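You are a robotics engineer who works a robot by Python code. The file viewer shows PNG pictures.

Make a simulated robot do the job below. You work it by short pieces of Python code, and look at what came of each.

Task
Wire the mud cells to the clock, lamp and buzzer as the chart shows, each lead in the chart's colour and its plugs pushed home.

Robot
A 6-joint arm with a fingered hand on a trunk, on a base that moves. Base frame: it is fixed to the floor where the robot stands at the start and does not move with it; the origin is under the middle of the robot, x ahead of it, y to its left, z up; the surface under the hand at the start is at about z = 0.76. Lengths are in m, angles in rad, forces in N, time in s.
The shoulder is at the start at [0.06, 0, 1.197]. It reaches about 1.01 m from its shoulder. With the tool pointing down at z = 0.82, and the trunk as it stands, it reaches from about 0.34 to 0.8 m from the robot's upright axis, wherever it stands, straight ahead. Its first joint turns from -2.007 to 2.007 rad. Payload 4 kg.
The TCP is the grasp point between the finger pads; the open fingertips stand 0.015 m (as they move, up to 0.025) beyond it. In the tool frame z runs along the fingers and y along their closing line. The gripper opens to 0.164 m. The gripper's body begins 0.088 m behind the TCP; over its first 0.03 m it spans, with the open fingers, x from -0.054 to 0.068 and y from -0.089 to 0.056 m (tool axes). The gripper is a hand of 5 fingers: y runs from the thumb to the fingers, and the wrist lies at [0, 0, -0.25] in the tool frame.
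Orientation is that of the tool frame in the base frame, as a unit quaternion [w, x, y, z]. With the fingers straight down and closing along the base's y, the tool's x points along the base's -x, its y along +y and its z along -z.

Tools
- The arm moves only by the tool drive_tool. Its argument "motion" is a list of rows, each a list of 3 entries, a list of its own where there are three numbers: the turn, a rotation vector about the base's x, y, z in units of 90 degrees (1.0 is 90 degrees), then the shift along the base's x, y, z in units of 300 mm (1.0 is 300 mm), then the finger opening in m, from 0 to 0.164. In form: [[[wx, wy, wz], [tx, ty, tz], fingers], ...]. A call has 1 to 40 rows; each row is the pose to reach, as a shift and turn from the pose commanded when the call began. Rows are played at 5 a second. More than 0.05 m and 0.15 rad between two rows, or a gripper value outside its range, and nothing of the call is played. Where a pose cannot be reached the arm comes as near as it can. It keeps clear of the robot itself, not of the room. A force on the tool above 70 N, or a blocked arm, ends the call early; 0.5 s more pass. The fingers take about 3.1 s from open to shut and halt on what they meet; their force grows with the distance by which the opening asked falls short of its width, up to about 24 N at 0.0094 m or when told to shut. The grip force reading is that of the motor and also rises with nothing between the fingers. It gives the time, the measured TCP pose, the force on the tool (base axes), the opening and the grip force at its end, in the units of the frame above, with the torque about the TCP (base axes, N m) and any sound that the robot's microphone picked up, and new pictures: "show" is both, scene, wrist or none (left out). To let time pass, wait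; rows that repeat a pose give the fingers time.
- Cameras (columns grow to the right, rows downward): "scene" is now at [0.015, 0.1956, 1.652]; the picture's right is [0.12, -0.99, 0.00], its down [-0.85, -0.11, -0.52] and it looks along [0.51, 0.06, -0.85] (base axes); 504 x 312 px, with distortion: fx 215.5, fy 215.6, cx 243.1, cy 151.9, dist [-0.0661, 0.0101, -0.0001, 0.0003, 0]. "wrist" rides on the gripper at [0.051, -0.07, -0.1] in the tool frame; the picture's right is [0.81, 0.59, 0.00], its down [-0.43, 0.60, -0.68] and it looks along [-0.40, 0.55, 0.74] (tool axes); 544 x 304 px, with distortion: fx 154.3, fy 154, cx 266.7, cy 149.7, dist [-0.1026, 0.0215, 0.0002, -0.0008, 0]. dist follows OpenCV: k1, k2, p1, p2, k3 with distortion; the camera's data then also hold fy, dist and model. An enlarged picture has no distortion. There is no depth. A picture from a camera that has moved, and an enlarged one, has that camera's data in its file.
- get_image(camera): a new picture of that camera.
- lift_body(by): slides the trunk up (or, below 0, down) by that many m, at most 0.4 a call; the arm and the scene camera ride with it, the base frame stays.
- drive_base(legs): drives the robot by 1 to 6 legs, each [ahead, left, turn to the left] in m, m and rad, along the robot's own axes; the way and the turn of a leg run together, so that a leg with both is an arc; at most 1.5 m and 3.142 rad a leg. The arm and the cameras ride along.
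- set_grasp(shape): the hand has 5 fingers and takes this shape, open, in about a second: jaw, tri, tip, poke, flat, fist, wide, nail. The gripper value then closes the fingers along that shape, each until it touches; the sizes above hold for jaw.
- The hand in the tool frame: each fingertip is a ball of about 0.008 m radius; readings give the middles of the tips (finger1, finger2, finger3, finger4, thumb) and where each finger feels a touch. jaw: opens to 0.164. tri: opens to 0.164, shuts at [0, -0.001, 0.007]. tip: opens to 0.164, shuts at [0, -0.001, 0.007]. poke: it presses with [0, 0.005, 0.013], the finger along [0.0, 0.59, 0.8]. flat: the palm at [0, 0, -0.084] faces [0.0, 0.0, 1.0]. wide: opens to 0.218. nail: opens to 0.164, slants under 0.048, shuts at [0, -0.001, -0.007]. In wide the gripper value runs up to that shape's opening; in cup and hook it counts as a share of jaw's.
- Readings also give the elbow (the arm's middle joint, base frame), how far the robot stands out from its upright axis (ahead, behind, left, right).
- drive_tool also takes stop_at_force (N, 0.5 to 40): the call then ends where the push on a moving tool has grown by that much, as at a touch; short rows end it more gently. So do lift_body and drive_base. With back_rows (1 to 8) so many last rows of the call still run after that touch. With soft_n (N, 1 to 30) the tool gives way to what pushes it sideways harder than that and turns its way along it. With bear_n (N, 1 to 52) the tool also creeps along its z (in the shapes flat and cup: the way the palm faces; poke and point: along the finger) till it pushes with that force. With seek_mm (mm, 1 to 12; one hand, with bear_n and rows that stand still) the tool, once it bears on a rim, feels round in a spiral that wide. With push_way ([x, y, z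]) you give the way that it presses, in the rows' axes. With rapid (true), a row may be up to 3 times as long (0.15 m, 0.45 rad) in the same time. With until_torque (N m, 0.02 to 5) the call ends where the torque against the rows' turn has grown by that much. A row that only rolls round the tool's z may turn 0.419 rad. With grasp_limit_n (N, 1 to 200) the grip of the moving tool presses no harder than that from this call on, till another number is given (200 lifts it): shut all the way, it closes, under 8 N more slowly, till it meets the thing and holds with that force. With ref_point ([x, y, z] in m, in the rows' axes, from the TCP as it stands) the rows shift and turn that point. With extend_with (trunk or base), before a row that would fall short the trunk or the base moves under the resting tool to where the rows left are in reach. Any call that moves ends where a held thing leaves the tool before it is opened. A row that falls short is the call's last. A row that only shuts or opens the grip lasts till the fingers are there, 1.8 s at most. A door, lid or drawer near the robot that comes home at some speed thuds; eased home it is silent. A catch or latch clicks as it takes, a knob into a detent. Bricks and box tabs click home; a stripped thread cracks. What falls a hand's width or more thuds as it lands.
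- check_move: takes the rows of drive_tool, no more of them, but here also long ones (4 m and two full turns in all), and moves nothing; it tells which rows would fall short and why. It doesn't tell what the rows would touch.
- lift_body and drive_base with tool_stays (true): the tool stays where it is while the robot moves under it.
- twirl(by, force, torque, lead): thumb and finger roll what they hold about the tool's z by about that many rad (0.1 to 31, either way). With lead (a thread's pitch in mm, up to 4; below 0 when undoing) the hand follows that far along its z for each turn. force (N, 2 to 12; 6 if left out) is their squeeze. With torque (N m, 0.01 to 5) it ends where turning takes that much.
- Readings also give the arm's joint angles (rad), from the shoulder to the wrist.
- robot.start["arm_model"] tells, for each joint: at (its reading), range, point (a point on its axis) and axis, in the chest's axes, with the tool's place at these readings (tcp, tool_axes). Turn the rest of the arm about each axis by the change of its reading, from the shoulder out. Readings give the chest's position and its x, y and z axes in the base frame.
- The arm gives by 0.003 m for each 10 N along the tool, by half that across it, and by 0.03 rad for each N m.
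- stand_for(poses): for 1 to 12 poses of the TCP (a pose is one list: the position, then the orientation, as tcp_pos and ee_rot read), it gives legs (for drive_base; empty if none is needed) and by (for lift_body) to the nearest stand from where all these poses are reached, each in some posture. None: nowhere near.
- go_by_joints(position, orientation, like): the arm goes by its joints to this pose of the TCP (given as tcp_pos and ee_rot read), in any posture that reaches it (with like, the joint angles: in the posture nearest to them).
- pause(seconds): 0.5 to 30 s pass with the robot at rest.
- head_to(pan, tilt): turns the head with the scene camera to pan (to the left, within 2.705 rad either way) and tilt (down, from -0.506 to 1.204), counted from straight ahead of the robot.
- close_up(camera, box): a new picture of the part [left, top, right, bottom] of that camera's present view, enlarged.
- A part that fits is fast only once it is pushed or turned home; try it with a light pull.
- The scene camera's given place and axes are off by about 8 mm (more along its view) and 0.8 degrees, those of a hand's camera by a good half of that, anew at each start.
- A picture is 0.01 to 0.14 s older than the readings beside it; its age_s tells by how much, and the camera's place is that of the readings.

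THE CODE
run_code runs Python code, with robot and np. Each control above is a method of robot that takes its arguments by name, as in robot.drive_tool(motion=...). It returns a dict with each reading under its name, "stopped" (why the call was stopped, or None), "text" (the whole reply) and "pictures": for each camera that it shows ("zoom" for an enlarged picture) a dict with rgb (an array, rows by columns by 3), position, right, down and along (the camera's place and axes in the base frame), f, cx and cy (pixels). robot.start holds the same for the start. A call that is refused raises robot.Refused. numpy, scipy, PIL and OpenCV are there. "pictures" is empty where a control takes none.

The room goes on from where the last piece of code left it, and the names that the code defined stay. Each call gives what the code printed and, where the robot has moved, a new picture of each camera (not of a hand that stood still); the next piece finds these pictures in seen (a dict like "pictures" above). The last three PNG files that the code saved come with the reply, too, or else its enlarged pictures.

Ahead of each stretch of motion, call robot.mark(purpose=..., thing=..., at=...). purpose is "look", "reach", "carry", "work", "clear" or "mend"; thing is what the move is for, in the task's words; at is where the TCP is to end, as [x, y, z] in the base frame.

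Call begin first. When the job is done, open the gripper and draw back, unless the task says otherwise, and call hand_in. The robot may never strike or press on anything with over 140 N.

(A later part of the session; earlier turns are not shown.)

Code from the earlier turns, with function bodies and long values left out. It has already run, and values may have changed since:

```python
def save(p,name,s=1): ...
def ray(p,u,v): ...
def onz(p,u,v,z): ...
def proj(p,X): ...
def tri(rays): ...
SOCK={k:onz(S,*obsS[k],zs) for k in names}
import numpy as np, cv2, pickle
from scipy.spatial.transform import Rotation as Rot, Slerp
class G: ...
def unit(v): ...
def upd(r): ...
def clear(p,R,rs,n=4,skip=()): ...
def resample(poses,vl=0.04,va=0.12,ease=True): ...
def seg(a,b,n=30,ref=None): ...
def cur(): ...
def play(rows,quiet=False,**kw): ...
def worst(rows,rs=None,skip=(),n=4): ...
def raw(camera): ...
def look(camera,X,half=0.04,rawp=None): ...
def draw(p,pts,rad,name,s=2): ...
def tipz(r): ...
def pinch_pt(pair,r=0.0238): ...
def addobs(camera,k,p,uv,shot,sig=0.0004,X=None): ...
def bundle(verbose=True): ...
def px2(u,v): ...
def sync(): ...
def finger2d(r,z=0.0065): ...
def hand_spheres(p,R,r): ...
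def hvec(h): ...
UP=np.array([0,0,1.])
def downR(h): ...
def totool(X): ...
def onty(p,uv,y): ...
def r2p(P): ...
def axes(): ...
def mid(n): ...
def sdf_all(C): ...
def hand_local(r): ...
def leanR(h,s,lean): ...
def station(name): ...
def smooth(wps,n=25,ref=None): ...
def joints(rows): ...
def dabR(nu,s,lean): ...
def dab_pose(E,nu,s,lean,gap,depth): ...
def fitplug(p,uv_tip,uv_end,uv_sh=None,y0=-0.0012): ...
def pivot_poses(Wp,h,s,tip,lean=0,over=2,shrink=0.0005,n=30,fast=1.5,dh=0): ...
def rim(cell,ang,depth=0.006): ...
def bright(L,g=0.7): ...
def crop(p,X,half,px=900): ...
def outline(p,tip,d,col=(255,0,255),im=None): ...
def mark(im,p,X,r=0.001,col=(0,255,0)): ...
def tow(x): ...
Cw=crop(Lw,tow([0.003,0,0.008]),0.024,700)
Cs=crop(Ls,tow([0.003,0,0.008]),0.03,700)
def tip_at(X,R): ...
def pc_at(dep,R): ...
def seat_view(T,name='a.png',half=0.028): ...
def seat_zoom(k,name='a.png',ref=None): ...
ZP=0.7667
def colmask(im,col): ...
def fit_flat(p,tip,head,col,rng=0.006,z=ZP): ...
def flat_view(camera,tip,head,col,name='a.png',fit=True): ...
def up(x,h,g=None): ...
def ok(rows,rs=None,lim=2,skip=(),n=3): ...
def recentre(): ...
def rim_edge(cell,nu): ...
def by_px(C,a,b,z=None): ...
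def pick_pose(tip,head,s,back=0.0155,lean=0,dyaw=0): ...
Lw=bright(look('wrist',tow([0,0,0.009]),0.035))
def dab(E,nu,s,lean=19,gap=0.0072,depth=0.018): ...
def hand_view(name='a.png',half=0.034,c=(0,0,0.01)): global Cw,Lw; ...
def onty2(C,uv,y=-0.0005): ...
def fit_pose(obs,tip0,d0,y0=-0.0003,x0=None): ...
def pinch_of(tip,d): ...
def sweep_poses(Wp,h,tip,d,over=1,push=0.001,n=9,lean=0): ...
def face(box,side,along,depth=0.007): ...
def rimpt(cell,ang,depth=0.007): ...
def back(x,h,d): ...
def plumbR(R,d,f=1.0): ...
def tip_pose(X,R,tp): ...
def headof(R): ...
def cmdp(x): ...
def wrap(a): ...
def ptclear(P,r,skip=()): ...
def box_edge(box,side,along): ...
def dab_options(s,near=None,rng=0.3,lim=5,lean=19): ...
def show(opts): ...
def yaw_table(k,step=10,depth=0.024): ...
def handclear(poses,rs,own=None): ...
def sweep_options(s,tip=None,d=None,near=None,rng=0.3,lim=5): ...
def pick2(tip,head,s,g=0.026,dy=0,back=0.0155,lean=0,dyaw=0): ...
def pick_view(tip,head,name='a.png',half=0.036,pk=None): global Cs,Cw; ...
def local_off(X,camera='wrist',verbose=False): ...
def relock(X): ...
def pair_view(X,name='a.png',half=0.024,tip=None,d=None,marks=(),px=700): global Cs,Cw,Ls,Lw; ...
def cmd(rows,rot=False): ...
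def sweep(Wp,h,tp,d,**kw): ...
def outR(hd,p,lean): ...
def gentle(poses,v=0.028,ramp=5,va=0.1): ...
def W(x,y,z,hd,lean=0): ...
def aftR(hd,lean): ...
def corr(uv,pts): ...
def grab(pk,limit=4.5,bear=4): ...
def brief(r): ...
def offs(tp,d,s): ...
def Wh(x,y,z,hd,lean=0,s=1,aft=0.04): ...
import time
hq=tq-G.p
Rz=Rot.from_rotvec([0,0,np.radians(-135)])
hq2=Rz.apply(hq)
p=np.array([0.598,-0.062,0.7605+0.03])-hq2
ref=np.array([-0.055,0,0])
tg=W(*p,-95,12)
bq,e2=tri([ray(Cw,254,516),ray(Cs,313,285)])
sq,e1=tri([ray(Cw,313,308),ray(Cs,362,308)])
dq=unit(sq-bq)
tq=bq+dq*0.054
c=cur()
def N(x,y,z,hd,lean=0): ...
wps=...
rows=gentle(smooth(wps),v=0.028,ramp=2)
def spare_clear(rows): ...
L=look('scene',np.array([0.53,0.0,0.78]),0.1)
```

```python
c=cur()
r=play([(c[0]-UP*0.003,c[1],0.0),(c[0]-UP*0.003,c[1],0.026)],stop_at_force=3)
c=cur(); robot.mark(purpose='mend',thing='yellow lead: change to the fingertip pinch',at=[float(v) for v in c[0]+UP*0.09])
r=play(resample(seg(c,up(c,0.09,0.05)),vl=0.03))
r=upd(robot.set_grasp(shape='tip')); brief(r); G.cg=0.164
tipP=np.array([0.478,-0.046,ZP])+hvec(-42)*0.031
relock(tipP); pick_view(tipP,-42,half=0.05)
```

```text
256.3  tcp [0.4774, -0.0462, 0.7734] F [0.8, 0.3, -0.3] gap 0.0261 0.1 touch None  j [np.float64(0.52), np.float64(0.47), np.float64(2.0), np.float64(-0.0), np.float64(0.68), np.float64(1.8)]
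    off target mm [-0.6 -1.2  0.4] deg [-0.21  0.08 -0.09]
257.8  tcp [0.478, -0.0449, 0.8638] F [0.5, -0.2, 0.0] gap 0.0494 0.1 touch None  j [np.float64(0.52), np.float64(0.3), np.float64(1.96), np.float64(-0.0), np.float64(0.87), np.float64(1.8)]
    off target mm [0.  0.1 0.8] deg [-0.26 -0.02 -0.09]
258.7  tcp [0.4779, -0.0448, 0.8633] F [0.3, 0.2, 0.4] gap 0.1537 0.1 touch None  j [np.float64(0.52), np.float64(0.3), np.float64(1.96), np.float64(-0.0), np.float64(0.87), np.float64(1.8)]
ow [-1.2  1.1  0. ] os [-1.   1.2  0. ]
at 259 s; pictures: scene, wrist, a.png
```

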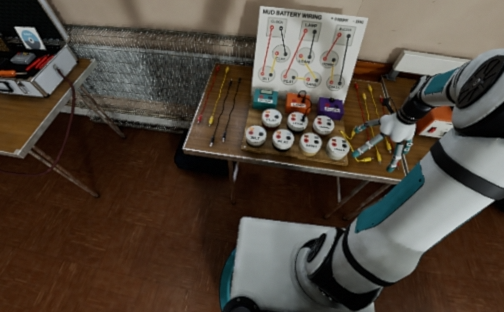

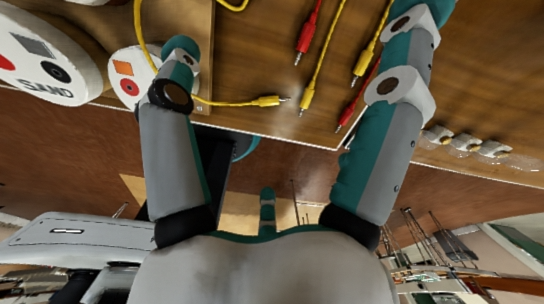

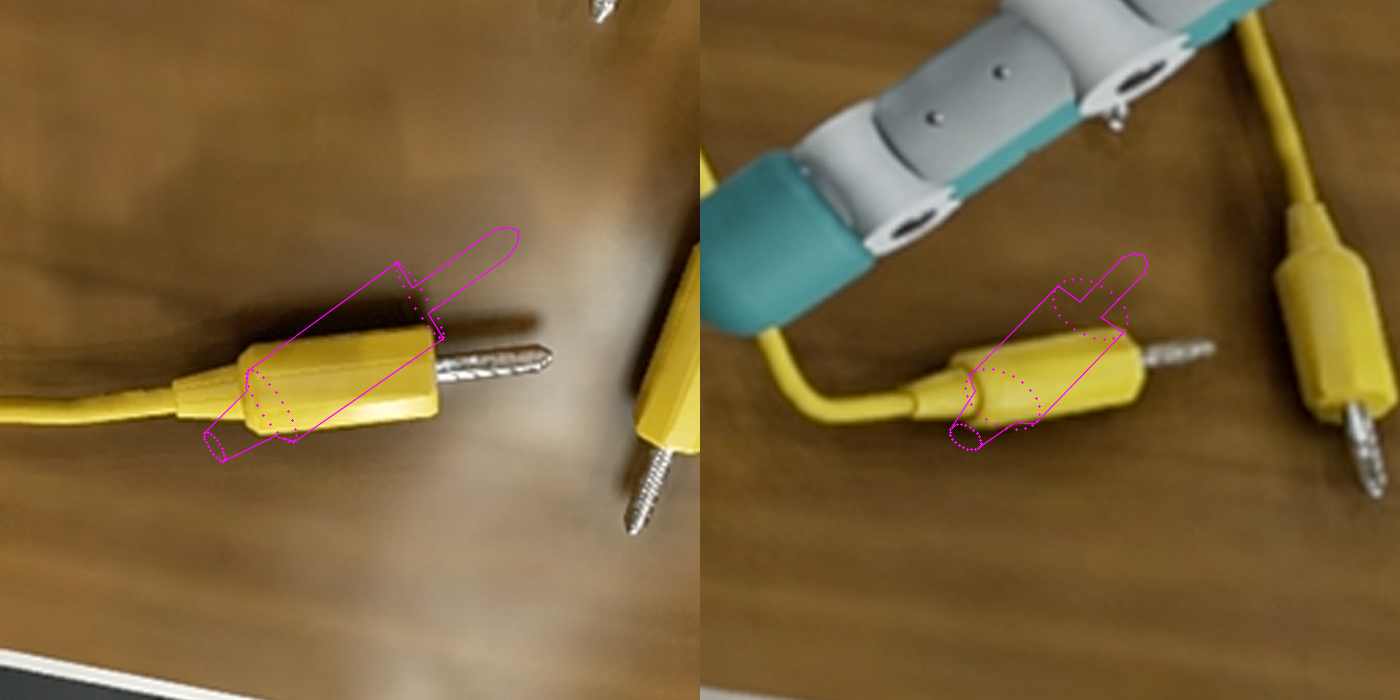

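```python
tipP,hP=by_px(Cw,(553,355),(175,399))
for s,dys in ((1,(0,10,15,20,25)),(-1,(-10,0,10))):
  for dyaw in dys:
    pk=pick2(tipP,hP,s,dyaw=dyaw,lean=1.5); G.spare='out'; a=clear(pk[0],pk[1],0.021,2,skip=('table',)); G.spare='in'; print(s,dyaw,a,clear(pk[0],pk[1],0.015,2,skip=('table',)),(pk[0]+pk[1].apply([s*0.111,-0.036,0])).round(3))
```

```text
tip [ 0.4853 -0.0766  0.7667] head -71.5 len 0.055
1 0 [(-28.2, 'CHALK', 'spare3'), (6.2, 'board', 'spare3')] [(-17.8, 'CHALK', 'spare3'), (-9.3, 'board', 'spare3')] [ 0.544 -0.141  0.772]
1 10 [(-9.2, 'CHALK', 'spare3'), (6.2, 'board', 'spare3')] [(-9.3, 'board', 'spare3'), (-4.5, 'CHALK', 'spare3')] [ 0.559 -0.128  0.772]
1 15 [(0.9, 'CHALK', 'spare3'), (6.2, 'board', 'spare3')] [(-9.3, 'board', 'spare3'), (3.7, 'CHALK', 'spare3')] [ 0.566 -0.12   0.772]
1 20 [(6.7, 'board', 'spare3'), (10.9, 'CHALK', 'spare3')] [(-9.3, 'board', 'spare3'), (12.2, 'CHALK', 'spare3')] [ 0.572 -0.112  0.772]
1 25 [(11.0, 'board', 'spare3'), (20.3, 'CHALK', 'spare3')] [(-5.3, 'board', 'spare3'), (21.0, 'CHALK', 'spare3')] [ 0.577 -0.103  0.772]
-1 -10 [(11.0, 'board', 'spare0'), (20.3, 'CHALK', 'spare0')] [(-5.9, 'board', 'spare0'), (20.6, 'CHALK', 'spare0')] [ 0.457 -0.162  0.772]
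-1 0 [(24.7, 'board', 'spare0'), (37.7, 'CHALK', 'spare0')] [(8.2, 'board', 'spare0'), (37.6, 'CHALK', 'spare0')] [ 0.478 -0.163  0.772]
-1 10 [(35.0, 'CHALK', 'fin1'), (37.2, 'board', 'spare0')] [(23.2, 'board', 'spare0'), (39.5, 'CHALK', 'fin1')] [ 0.498 -0.161  0.772]
at 259 s; pictures: none, as the robot has not moved
```

```python
pk=pick2(tipP,hP,1,g=0.032,dyaw=18,lean=1.5); G.spare='out'
c=cur(); rows=resample([c]+seg((c[0],c[1],0.164),(up(pk,0.075)[0],pk[1],0.05))[1:]+seg((up(pk,0.075)[0],pk[1],0.05),up(pk,0.016))[1:],vl=0.02,va=0.1)
if ok(rows):
    robot.mark(purpose='reach',thing='yellow lead (for SAND+ to PEAT−), first plug',at=[float(v) for v in pk[0]])
    r=play(rows); relock(tipP); pick_view(tipP,hP,pk=pk)
```

```text
16 rows [(6.9, 'CHALK', 'spare3', 14), (15.4, 'table', 'tip1', 15), (22.2, 'board', 'spare3', 15)] {'err': 0.0, 'step': [0.0, 0.03, 0.01, 0.0, 0.04, 0.02], 'j6': (0.74, 0.88), 'j7': (1.8, 1.97), 'end': [0.53, 0.45, 1.97, 0.01, 0.74, 1.97]}
262.6  tcp [0.4731, -0.0488, 0.7915] F [0.0, 0.9, 0.1] gap 0.0344 4.1 touch None  j [np.float64(0.53), np.float64(0.44), np.float64(1.98), np.float64(0.01), np.float64(0.74), np.float64(1.97)]
    off target mm [-1.4 -1.2  0.2] deg [-0.13 -0.02  0.01]
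ow [ 0.2 -0.5  0. ] os [-1.   1.1  0. ]
at 263 s; pictures: scene, wrist, a.png
```

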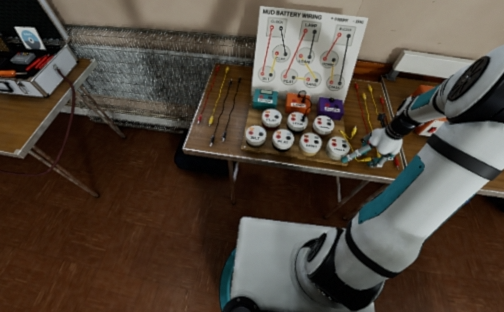

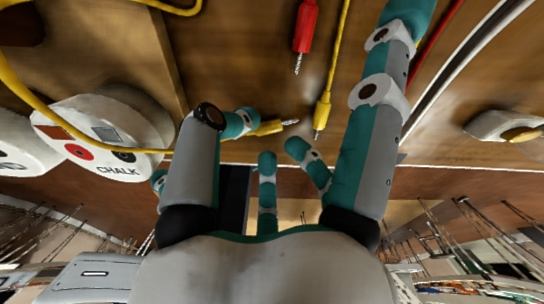

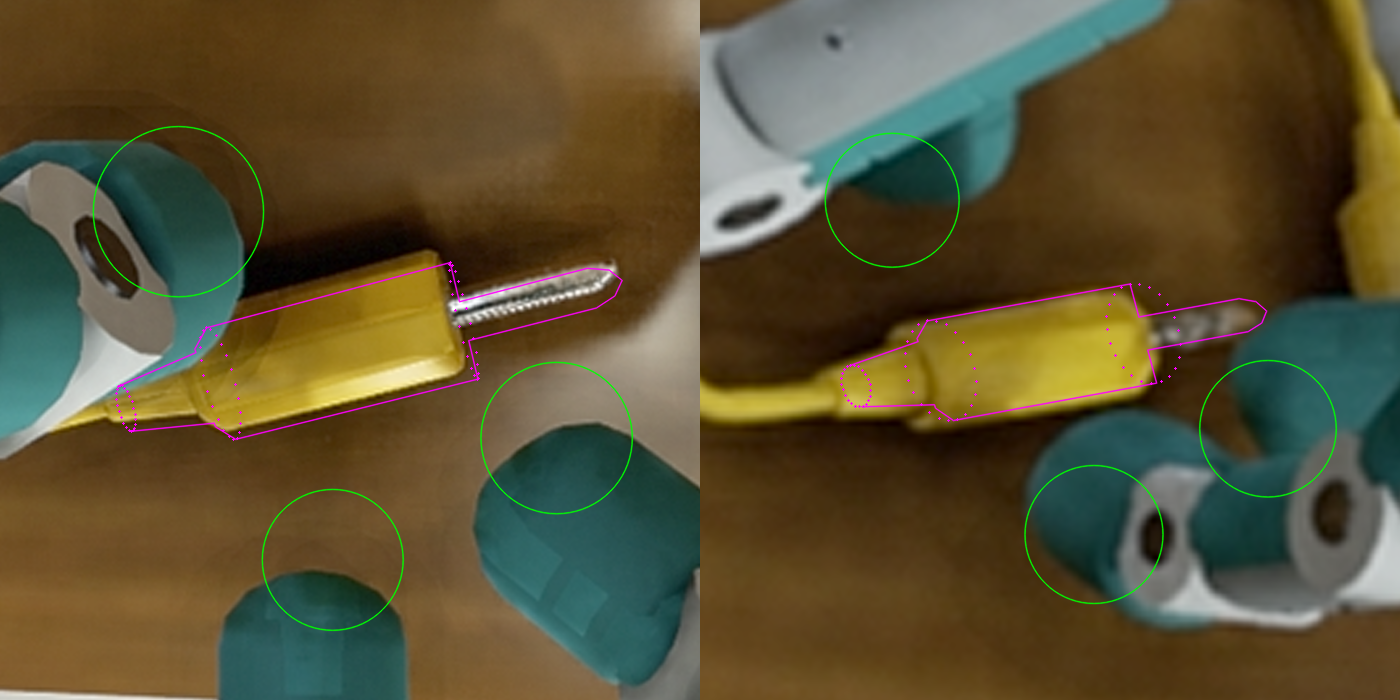

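```python
tipP,hP=by_px(Cw,(618,268),(108,400)); pk=pick2(tipP,hP,1,g=0.032,dyaw=18,lean=1.5,back=0.016)
nu=-76; E=rim_edge('CHALK',nu); dh=dab_pose(E,nu,1,19,0.0078,-0.013)
G.spare='in'; a=(pk[0],pk[1],0.0); dh=(dh[0],dh[1],0.0)
path=resample(smooth([a,up(a,0.07),up(dh,0.014),dh]),vl=0.035,va=0.12)
print(worst(path[1:],rs=0.012))
r=grab(pk)
tz=tow(G.tips[[1,2,4]])[:,2]
if 0.0102<r['finger_gap']<0.015 and tz.max()<0.7715:
    robot.mark(purpose='carry',thing='yellow lead plug: to CHALK rim to tilt it pin-down',at=[float(v) for v in dh[0]])
    r=play(path); relock(E)
tp_t=np.array([0.0315,-0.001,0.0085]); d_t=np.array([1.,0,0])
pair_view(tow([0.005,0,0.01]),'a.png',half=0.036,tip=tow(tp_t),d=G.R.apply(d_t))
```

```text
tip [ 0.4867 -0.0761  0.7667] head -71.6 len 0.0543
[(7.1, 'CHALK', 'spare3', 0), (26.4, 'board', 'spare3', 0), (34.7, 'table', 'spare0', 0), (43.3, 'SAND', 'spare3', 5)]
   landed, tips z [0.7687 0.7702 0.7697] [None, [0.0167, 0.014, 0.0149], None, None, None]
   shut at 266.0 gap 0.0116 z [0.7797 0.769  0.7698 0.7826 0.7693] [None, [0.0086, 0.0073, 0.0096], [-0.0047, 0.0056, 0.0085], None, [-0.0004, -0.0088, 0.0083]] [-0.23, -0.43, 2.69]
267.1 STOP stopped in row 3: the held thing left the tool; the commanded pose is  tcp [0.4745, -0.047, 0.802] F [-0.5, -0.6, -0.5] gap 0.0007 0.0 touch None  j [np.float64(0.53), np.float64(0.42), np.float64(1.98), np.float64(0.01), np.float64(0.76), np.float64(1.97)]
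    off target mm [-28.2 -75.6 -36.6] deg [-17.13  -4.5    4.55]
ow [-0.5 -0.3  0. ] os [-1.1  1.2  0. ]
at 267 s; pictures: scene, wrist, a.png
```

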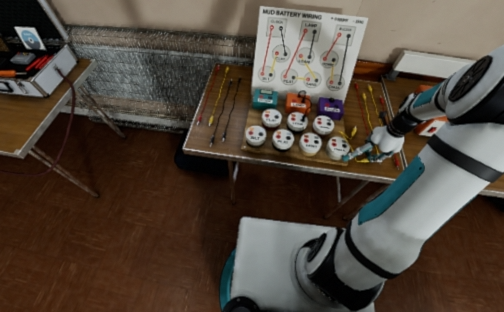

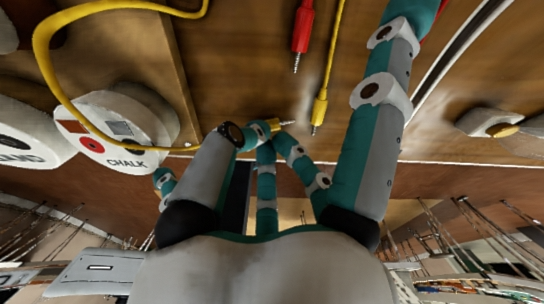

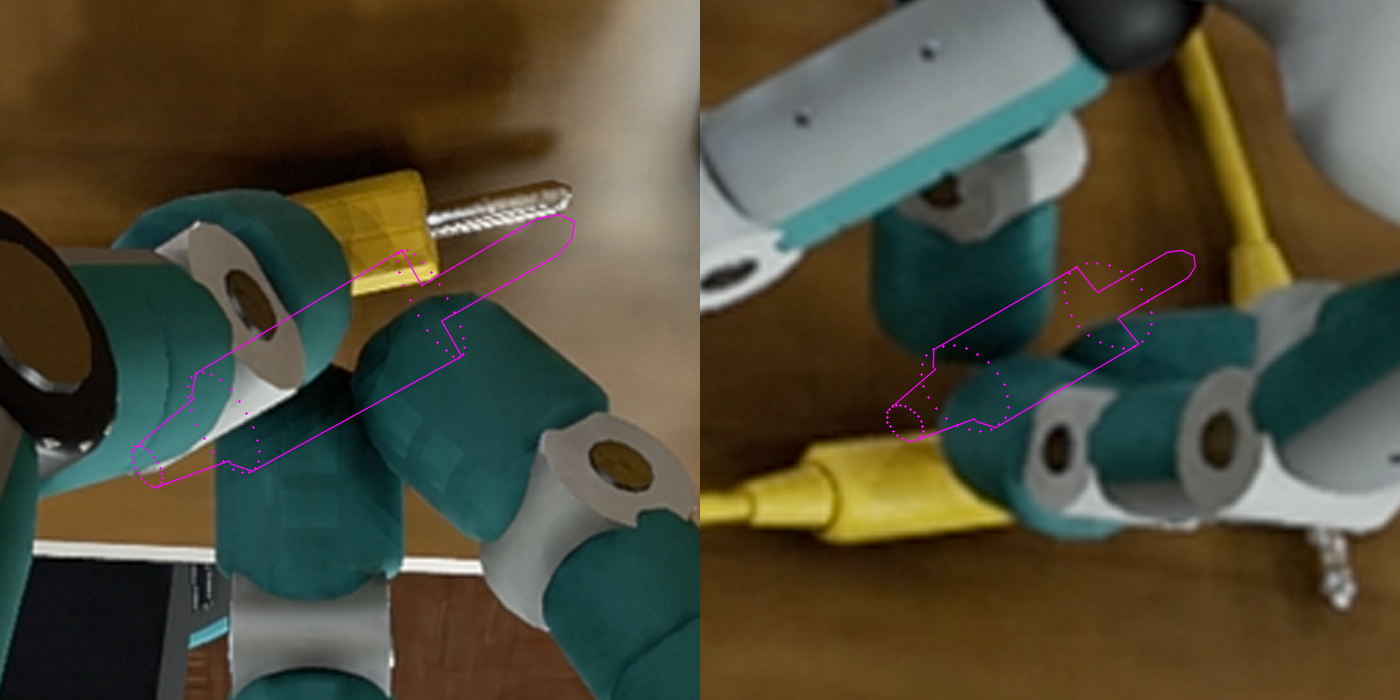

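```python
t_=onz(Cw,572,193,ZP); s_=onz(Cw,428,226,ZP); b_=onz(Cs,45,508,ZP)
tipP=t_; hP=float(np.degrees(np.arctan2(*(t_-b_)[[1,0]]))); print(t_,s_,b_,hP,np.degrees(np.arctan2(*(t_-s_)[[1,0]])))
pk=pick2(tipP,hP,-1,g=0.026,lean=-2); G.spare='out'
c=cur(); a=up(c,0.075,0.01); b=up(pk,0.105); m=(0.5*(a[0]+b[0])+UP*0.005,downR(25),0.026)
rows=resample(smooth([c,a,m,b,up(pk,0.018)]),vl=0.03,va=0.14)
if ok(rows):
    robot.mark(purpose='mend',thing='yellow lead plug: pinch it again, squarely',at=[float(v) for v in pk[0]])
    r=play(rows); relock(tipP); pick_view(tipP,hP,pk=pk)
```

```text
[ 0.4808 -0.076   0.7667] [ 0.476  -0.0599  0.7667] [ 0.4644 -0.0223  0.7667] -73.0385942641284 -73.55809096745944
26 rows [(7.6, 'CHALK', 'spare3', 0), (17.4, 'table', 'tip1', 25), (32.2, 'board', 'spare0', 25)] {'err': 0.0, 'step': [0.0, 0.05, 0.02, 0.0, 0.07, 0.14], 'j6': (0.68, 0.93), 'j7': (-0.77, 1.97), 'end': [0.51, 0.41, 2.03, -0.04, 0.68, -0.77]}
272.8  tcp [0.4723, -0.0448, 0.7917] F [-0.6, 0.4, 0.2] gap 0.0256 0.0 touch None  j [np.float64(0.51), np.float64(0.42), np.float64(2.02), np.float64(-0.04), np.float64(0.69), np.float64(-0.77)]
    off target mm [-0.4  0.5 -1.6] deg [ 0.24  0.25 -0.13]
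ow [-1.4 -0.7  0. ] os [-1.1  1.1  0. ]
at 273 s; pictures: scene, wrist, a.png
```

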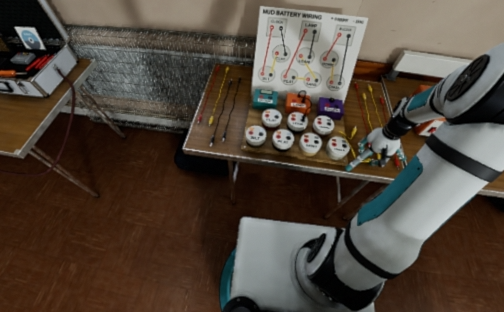

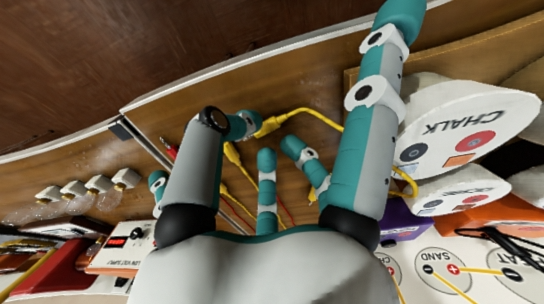

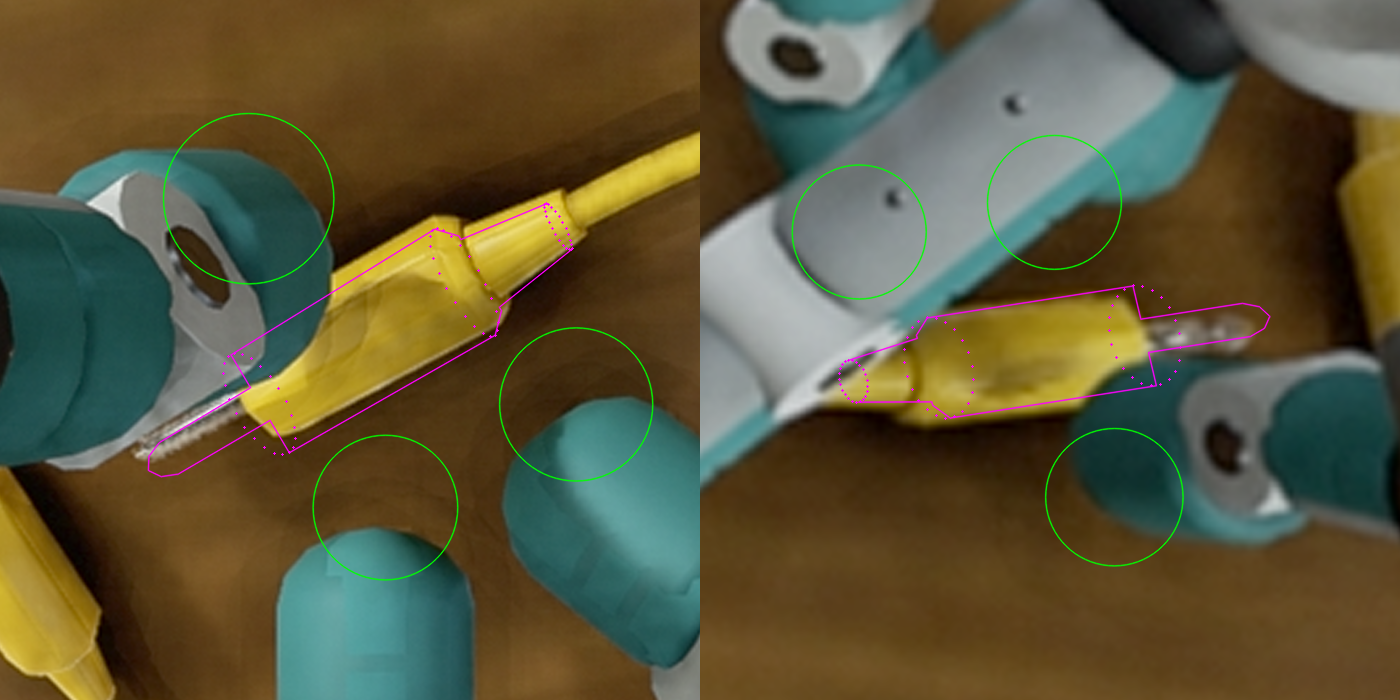

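```python
tipP,hP=by_px(Cw,(135,455),(577,214)); pk=pick2(tipP,hP,-1,g=0.026,lean=-1,back=0.016)
src='''
def pick_to_dab(pk,E,nu,s,what,lift=0.07,gap=0.0078):
    dh=dab_pose(E,nu,s,19,gap,-0.013); G.spare='in'; a=(pk[0],pk[1],0.0); dh=(dh[0],dh[1],0.0)
    path=[up(a,0.004)]+resample(smooth([up(a,0.004),up(a,lift),up(dh,0.014),dh]),vl=0.035,va=0.12)
    print(worst(path[2:],rs=0.012)); G.path=path
    r=grab(pk); tz=tow(G.tips[[1,2,4]])[:,2]
    if 0.0102<r['finger_gap']<0.015 and tz.max()<pk[0][2]-0.003:
        robot.mark(purpose='carry',thing=what+': to a rim to tilt it pin-down',at=[float(v) for v in dh[0]])
        r=play(path); relock(E)
    else: print('NOT LIFTED')
    pair_view(tow([0.005*s,0,0.01]),'a.png',half=0.036,tip=tow([0.032*s,-0.001,0.0085]),d=G.R.apply([s,0,0]))
def do_dab(E,nu,s,what,gap=0.0078,depth=0.018,k=0.8):
    global tp_t,d_t
    robot.mark(purpose='work',thing='tilt '+what+' pin-down on a rim',at=[float(v) for v in dab_pose(E,nu,s,19,gap,depth)[0]])
    r=dab(E+G.ow*k,nu,s,gap=gap,depth=depth)
    d_t=np.array([0.82*s,0,0.57]); tp_t=np.array([0,-0.001,0.006])+d_t*0.033
    pair_view(tow([0.005*s,0,0.012]),'a.png',half=0.036,tip=tow(tp_t),d=G.R.apply(d_t))
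def brief(r):
    print(r['clock'],'STOP '+r['stopped'][:70] if r.get('stopped') else '','tcp',r['tcp_pos'],'F',r['force'],'gap',r['finger_gap'],r['finger_force'],'touch',r.get('touch'),'HEARD '+str(r['heard']) if r.get('heard') else '','j',G.q.round(2).tolist())
'''
open('lib21.py','w').write(src); exec(src)
nu=-62; E=rim_edge('CHALK',nu)
pick_to_dab(pk,E,nu,-1,'yellow lead plug')
```

```text
tip [ 0.4784 -0.0764  0.7667] head -75.4 len 0.055
[(7.1, 'CHALK', 'tip1', 5), (31.5, 'board', 'spare0', 0), (39.8, 'table', 'spare3', 5), (46.5, 'SAND', 'spare0', 5)]
   landed, tips z [0.7707 0.7697 0.7702] None
   shut at 276.2 gap 0.0112 z [0.7768 0.7703 0.7691 0.78   0.7705] [None, [0.0053, 0.0058, 0.0072], [-0.0049, 0.0072, 0.0115], None, [0.0003, -0.0085, 0.0068]] [0.71, -0.18, 2.54]
278.3  tcp [0.516, 0.0322, 0.8375] F [0.3, 0.3, -0.2] gap 0.0113 4.3 touch [None, [0.0069, 0.0056, 0.0076], [-0.006, 0.0056, 0.0074], None, [0.0006, -0.0081, 0.0072]]  j [0.44, 0.52, 1.75, 0.22, 1.16, -0.73]
    off target mm [ 1.5 -1.  -1.1] deg [0.16 0.3  0.15]
ow [-1.2 -0.5  0. ] os [-1.1  1.2  0. ]
at 278 s; pictures: scene, wrist, a.png
```

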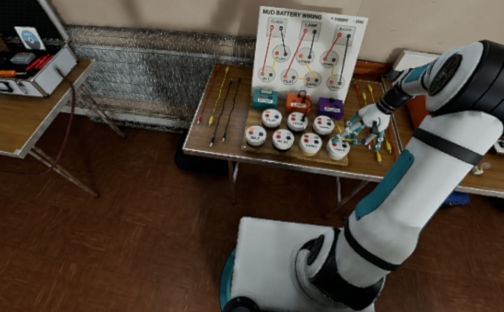

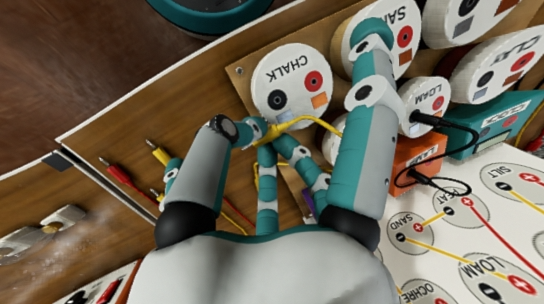

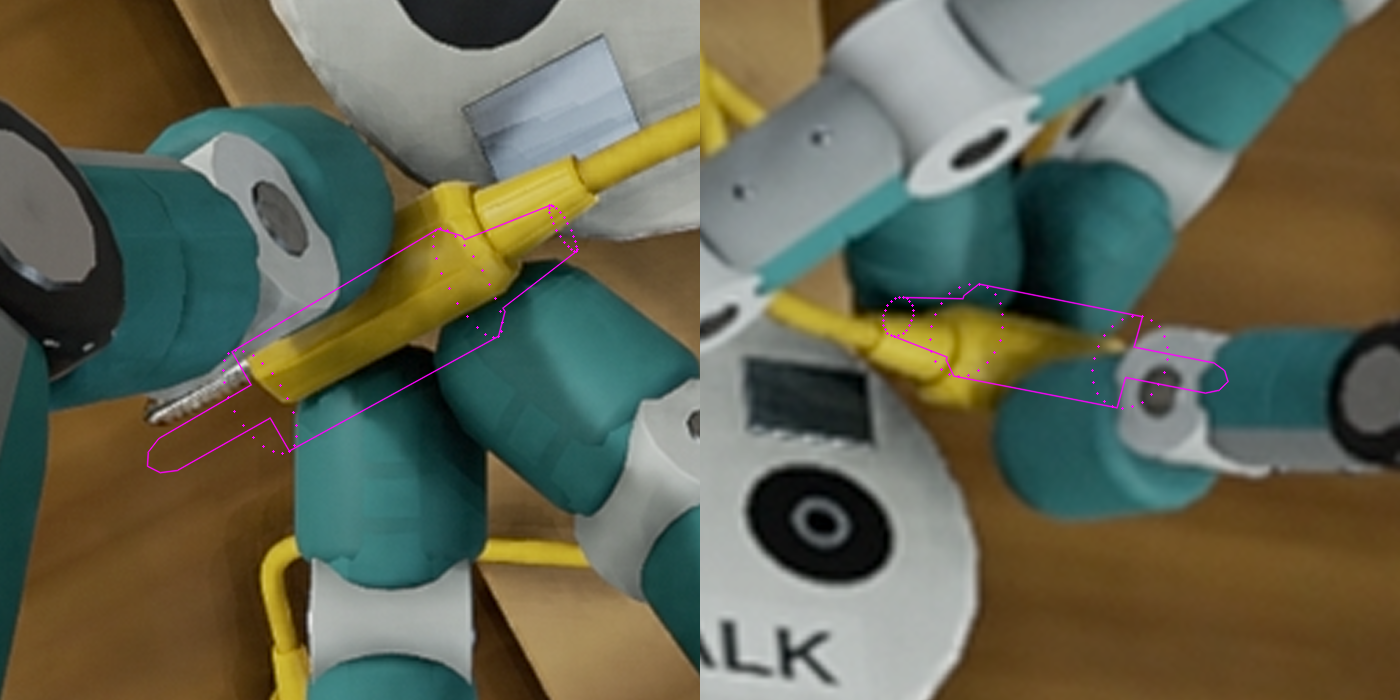

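```python
p=raw('wrist'); print(totool(p['position']),G.R.inv().apply(p['along']),G.R.inv().apply(p['right']),p.get('age_s'))
print(totool(Lw['position']),G.tips[[1,2,4]])
ta,e1=tri([ray(Cw,585,181),ray(Cs,177,342)]); print(totool(ta),e1)
print(onty(Cw,(585,181),-0.001),onty(Cw,(150,413),-0.001))
```

```text
[ 0.052 -0.071 -0.099] [-0.3981  0.5486  0.7351] [ 0.8094  0.5872 -0.0001] 0.044
[ 0.0535 -0.0734 -0.1046] [[ 0.0085  0.0114  0.0059]
 [-0.007   0.01    0.0074]
 [ 0.0001 -0.0142  0.0059]]
[ 0.0248 -0.0041  0.0098] [np.float64(0.0006821593770275358), np.float64(0.0006821593770276393)]
[ 0.0241 -0.001   0.0138] [-0.0331 -0.001   0.0179]
at 278 s; pictures: none, as the robot has not moved
```

```python
do_dab(E,nu,-1,'yellow plug',gap=0.0082,depth=0.015)
```

```text
279.9  tcp [0.5127, 0.0327, 0.8111] F [0.3, -1.6, 3.0] gap 0.0111 4.2 touch [None, [0.0048, 0.0046, 0.0056], [0.0001, 0.0038, 0.0067], None, [0.0024, -0.0066, 0.0058]]  j [0.44, 0.56, 1.76, 0.22, 1.1, -0.74]
    off target mm [ 0.4 -0.7  0.5] deg [0.09 0.22 0.15]
   tips [[0.0085, 0.0114, 0.0059], [-0.0062, 0.0072, 0.0046], [-0.0005, -0.0119, 0.0046]]
at 280 s; pictures: scene, wrist, a.png
```

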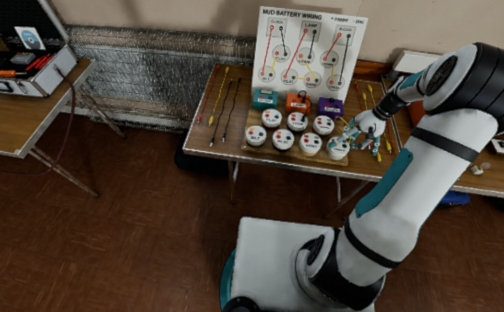

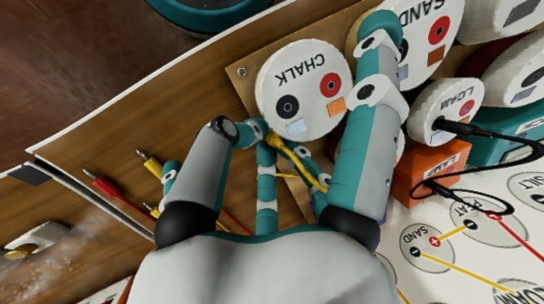

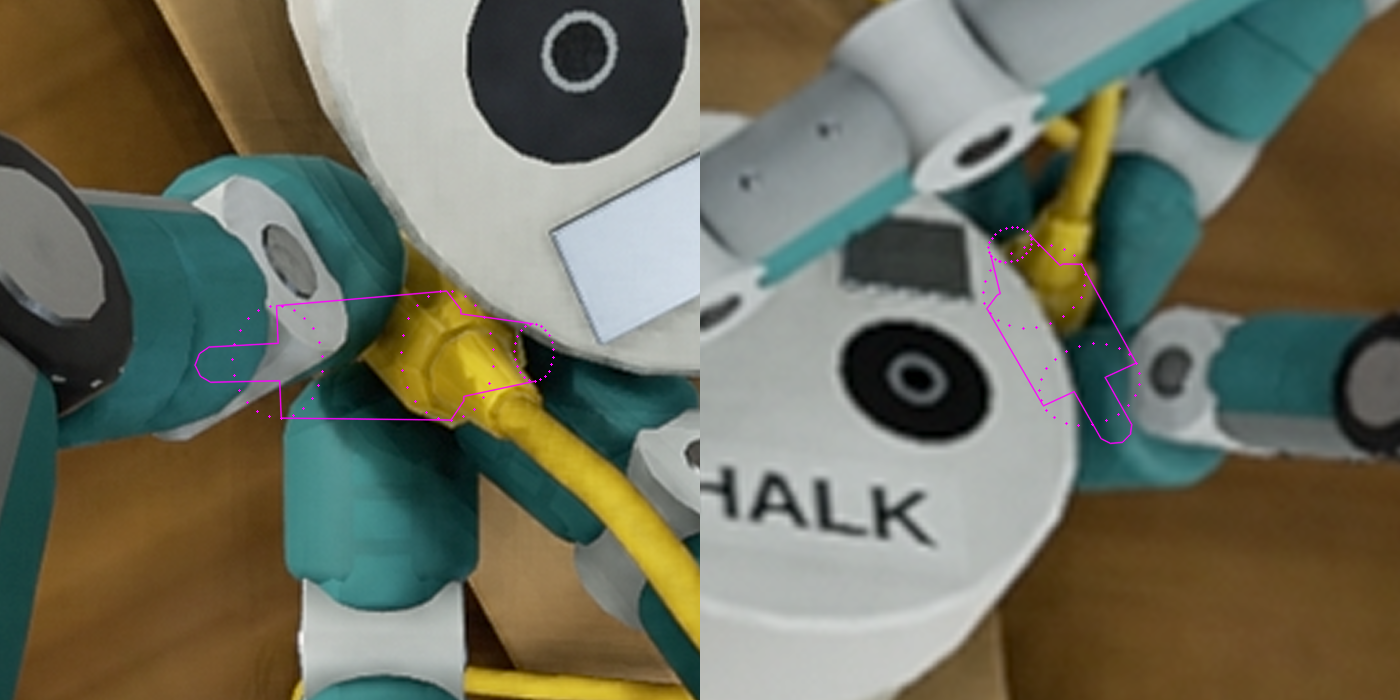

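```python
pair_view(tow([0.006,0,0.0]),'a.png',half=0.02)
print(G.tips[[1,2,4]])
```

```text
[[ 0.0085  0.0114  0.0059]
 [-0.0062  0.0072  0.0046]
 [-0.0005 -0.0119  0.0046]]
at 280 s; pictures: a.png
```

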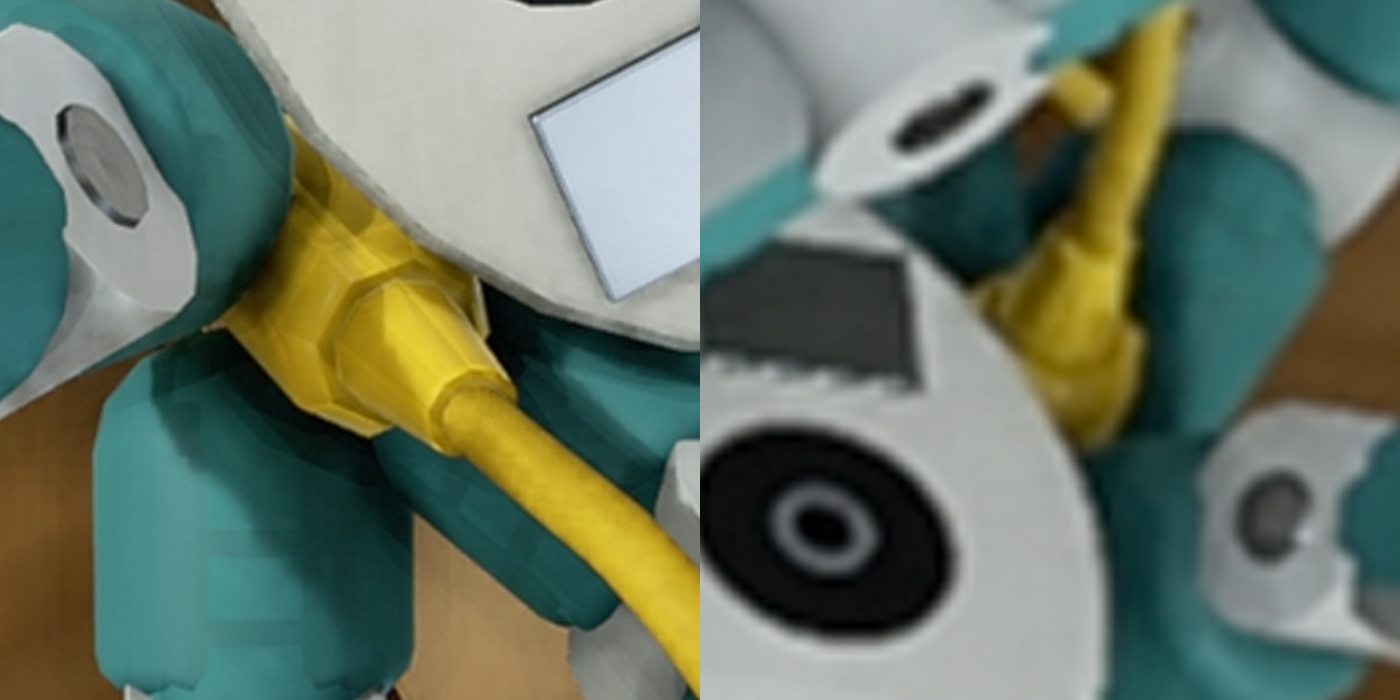

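```python
ba,e1=tri([ray(Cw,475,412),ray(Cs,403,235)]); ra,e2=tri([ray(Cw,372,322),ray(Cs,362,345)])
print(totool(ba),e1,totool(ra),e2,np.linalg.norm(ba-ra),unit(totool(ra)-totool(ba)),unit(ra-ba))
tp_t,d_t=fit_pose([(Cw,0.053,(475,412),0.0003),(Cs,0.053,(403,235),0.0006),(Cw,0.043,(372,322),0.0003),(Cs,0.043,(362,345),0.0008),(Cw,0.016,(222,172),0.001)],np.array([-0.005,0,0.04]),unit([-0.3,0,1.]),y0=-0.0005)
print(tow(tp_t),G.R.apply(d_t))
```

```text
[ 0.0152 -0.0032 -0.0146] [np.float64(0.00015386811082148766), np.float64(0.00015386811082159036)] [ 0.0098 -0.0035 -0.0038] [np.float64(2.5697737371910894e-05), np.float64(2.5697737371870016e-05)] 0.012089146427726934 [-0.4504 -0.026   0.8924] [-0.0978 -0.1701 -0.9806]
tip [-0.0085 -0.0048  0.0347] dir [-0.432 -0.045  0.901] down 64.4 side -2.6 at pinch [ 0.0045 -0.0034  0.0075] pinch to tip 0.0302 res 2.4
[0.5039 0.0338 0.7762] [-0.1203 -0.1535 -0.9808]
at 280 s; pictures: none, as the robot has not moved
```

```python
c=cur(); c=(c[0],c[1],0.0075)
r=play([c,c]); print(G.tips[[1,2,4]].tolist())
rows=[(c[0]+hvec(nu)*a+UP*z,c[1],0.0075) for a,z in ((0.0005,0.004),(0.002,0.014),(0.003,0.03),(0.002,0.046),(0.0,0.056))]
robot.mark(purpose='carry',thing='yellow lead plug to SAND + socket',at=[float(v) for v in SOCK['SAND+']+UP*0.05])
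if r.get('touch'):
    r=play(rows); print(G.tips[[1,2,4]].tolist())
pair_view(tow([0.0,0,0.012]),'a.png',half=0.03,tip=tow(tp_t),d=G.R.apply(d_t))
```

```text
280.5  tcp [0.5127, 0.0326, 0.811] F [-0.1, -0.4, 2.9] gap 0.0103 4.2 touch [None, [0.0051, 0.0045, 0.005], [0.0002, 0.0047, 0.0071], None, [0.0027, -0.0062, 0.006]]  j [0.44, 0.56, 1.76, 0.22, 1.1, -0.74]
    off target mm [ 0.4 -0.8  0.4] deg [0.09 0.22 0.15]
[[0.0085, 0.0114, 0.0059], [-0.0062, 0.0072, 0.0046], [0.0001, -0.0105, 0.0067]]
281.9  tcp [0.5116, 0.0336, 0.8643] F [-0.5, 0.2, 0.6] gap 0.0093 3.3 touch [None, [0.0046, 0.0061, 0.0062], [0.0006, 0.0056, 0.0079], None, [0.0026, -0.0068, 0.0064]]  j [0.44, 0.47, 1.74, 0.21, 1.21, -0.71]
    off target mm [-0.7  0.2 -2.3] deg [0.09 0.22 0.15]
[[0.0078, 0.0107, 0.0068], [-0.0062, 0.0072, 0.0046], [-0.0001, -0.0119, 0.0065]]
at 282 s; pictures: scene, wrist, a.png
```

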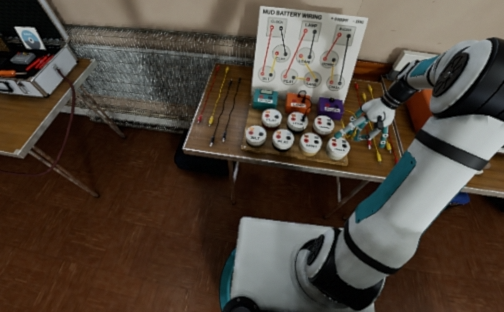

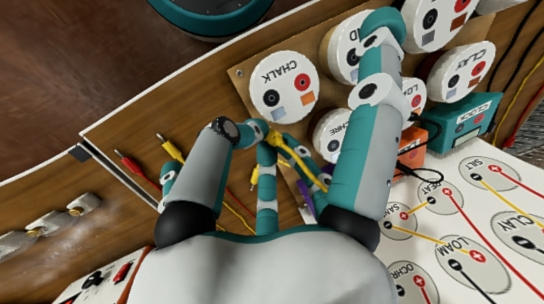

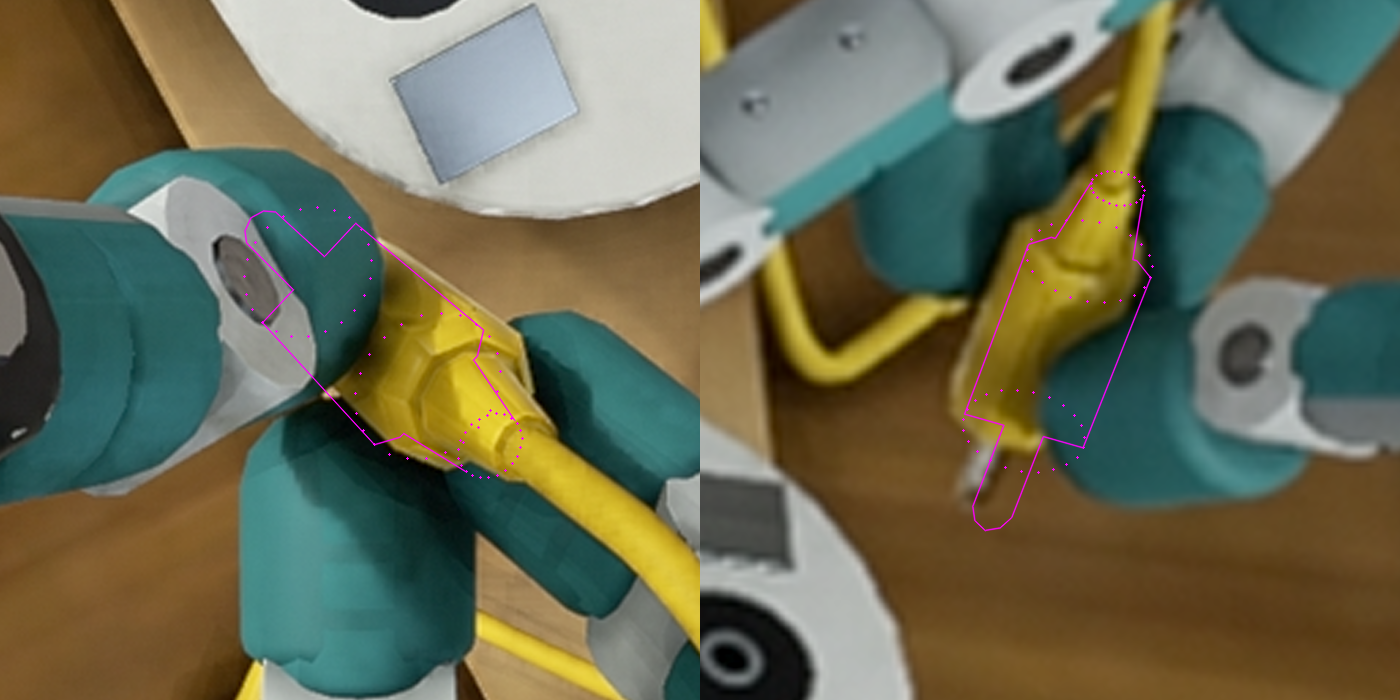

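```python
relock(tow([0,0,0.02])); 
tp_t,d_t=fit_pose([(Cw,0.053,(527,452),0.0003),(Cs,0.053,(412,180),0.0006),(Cw,0.043,(437,388),0.0004),(Cs,0.0,(262,505),0.0005)],tp_t,d_t,y0=-0.001)
print(offs(tp_t,d_t,-1))
T=SOCK['SAND+']; R1=plumbR(downR(0),d_t,0.9); hov=tip_pose(T+UP*0.010,R1,tp_t); print(hov[0],headof(R1))
c=cur(); m=(np.array([0.505,0.12,0.885]),Slerp([0,1],Rot.concatenate([c[1],R1]))(0.55),G.cg)
rows=resample(smooth([c,m,up(hov,0.012),hov]),vl=0.035,va=0.14); G.spare='in'
print(ok(rows,rs=0.012),min(ptclear(p+R.apply(tp_t),0.002) for p,R,g in rows[:-2]))
print(clear(hov[0]-UP*0.017,hov[1],0.012,3))
```

```text
ow [-1.2  0.7  0. ] os [-1.2  1.3  0. ]
tip [-0.0064 -0.0024  0.0341] dir [-0.423 -0.01   0.906] down 65.0 side -0.6 at pinch [ 0.0057 -0.0021  0.0081] pinch to tip 0.0286 res 3.1
5.6
[0.4873 0.2002 0.865 ] 0.11714732102918964
15 rows [(26.6, 'SAND', 'tip2', 14), (27.5, 'CHALK', 'spare3', 6), (29.6, 'plug LOAM-', 'spare0', 14)] {'err': 0.0, 'step': [0.07, 0.05, 0.06, 0.17, 0.08, 0.33], 'j6': (0.34, 1.18), 'j7': (-0.67, 1.68), 'end': [-0.04, -0.02, 2.43, -0.08, 0.34, 1.68]}
True (10.7, 'CHALK')
[(9.6, 'SAND', 'tip2'), (15.8, 'plug LOAM-', 'spare0'), (30.8, 'PEAT', 'tip4')]
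at 282 s; pictures: 1121_zoom.png, 1122_zoom.png, 1123_zoom.png
```

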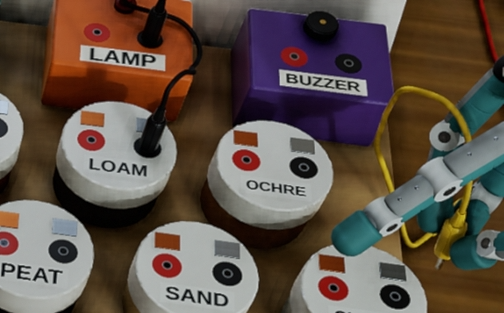

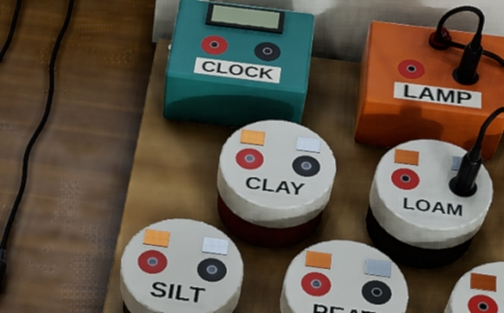

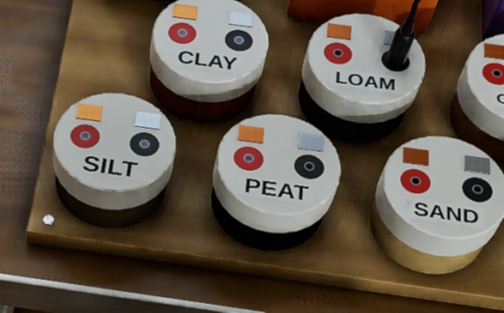

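```python
T=SOCK['SAND-']; R1=plumbR(downR(42),d_t,0.92); hov=tip_pose(T+G.ow+UP*0.008,R1,tp_t); print(hov[0],headof(R1))
c=cur(); m=(np.array([0.50,0.11,0.878]),Slerp([0,1],Rot.concatenate([c[1],R1]))(0.6),G.cg)
rows=resample(smooth([c,m,up(hov,0.008),hov]),vl=0.04,va=0.145); G.spare='in'
print(clear(hov[0]-UP*0.015,hov[1],0.012,3),[ptclear(p+R.apply(tp_t),0.002)[0] for p,R,g in rows])
if ok(rows,rs=0.012):
    robot.mark(purpose='carry',thing='yellow lead plug to SAND − socket',at=[float(v) for v in hov[0]])
    r=play(rows,grasp_limit_n=2.5); print(G.tips[[1,2,4]].tolist()); relock(T)
    pair_view(T+UP*0.02,'a.png',half=0.03,tip=tow(tp_t),d=G.R.apply(d_t),marks=[T+G.ow])
```

```text
[0.4876 0.1586 0.8629] 42.1227905872125
[(9.5, 'SAND', 'tip2'), (21.2, 'CHALK', 'fin2'), (38.5, 'board', 'spare3')] [10.6, 12.6, 15.2, 17.7, 19.2, 21.9, 16.5, 13.9, 6.0]
9 rows [(20.9, 'CHALK', 'spare3', 5), (24.5, 'SAND', 'tip2', 8), (50.4, 'board', 'spare3', 8)] {'err': 0.0, 'step': [0.04, 0.06, 0.08, 0.06, 0.1, 0.12], 'j6': (0.59, 1.18), 'j7': (-0.67, 0.09), 'end': [0.26, 0.07, 2.33, 0.62, 0.59, 0.09]}
284.1  tcp [0.4883, 0.1595, 0.8627] F [-0.6, 0.6, -1.1] gap 0.0093 2.6 touch [None, [0.0055, 0.0065, 0.0061], [0.0001, 0.0045, 0.0079], None, [0.0013, -0.0062, 0.007]]  j [0.26, 0.08, 2.33, 0.62, 0.6, 0.09]
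    off target mm [ 0.7  0.9 -0.2] deg [ 0.33  0.3  -0.3 ]
[[0.0078, 0.0107, 0.0068], [-0.0062, 0.0072, 0.0046], [-0.0001, -0.0119, 0.0065]]
ow [ 0.8 -0.5  0. ] os [-1.2  1.   0. ]
at 284 s; pictures: scene, wrist, a.png
```

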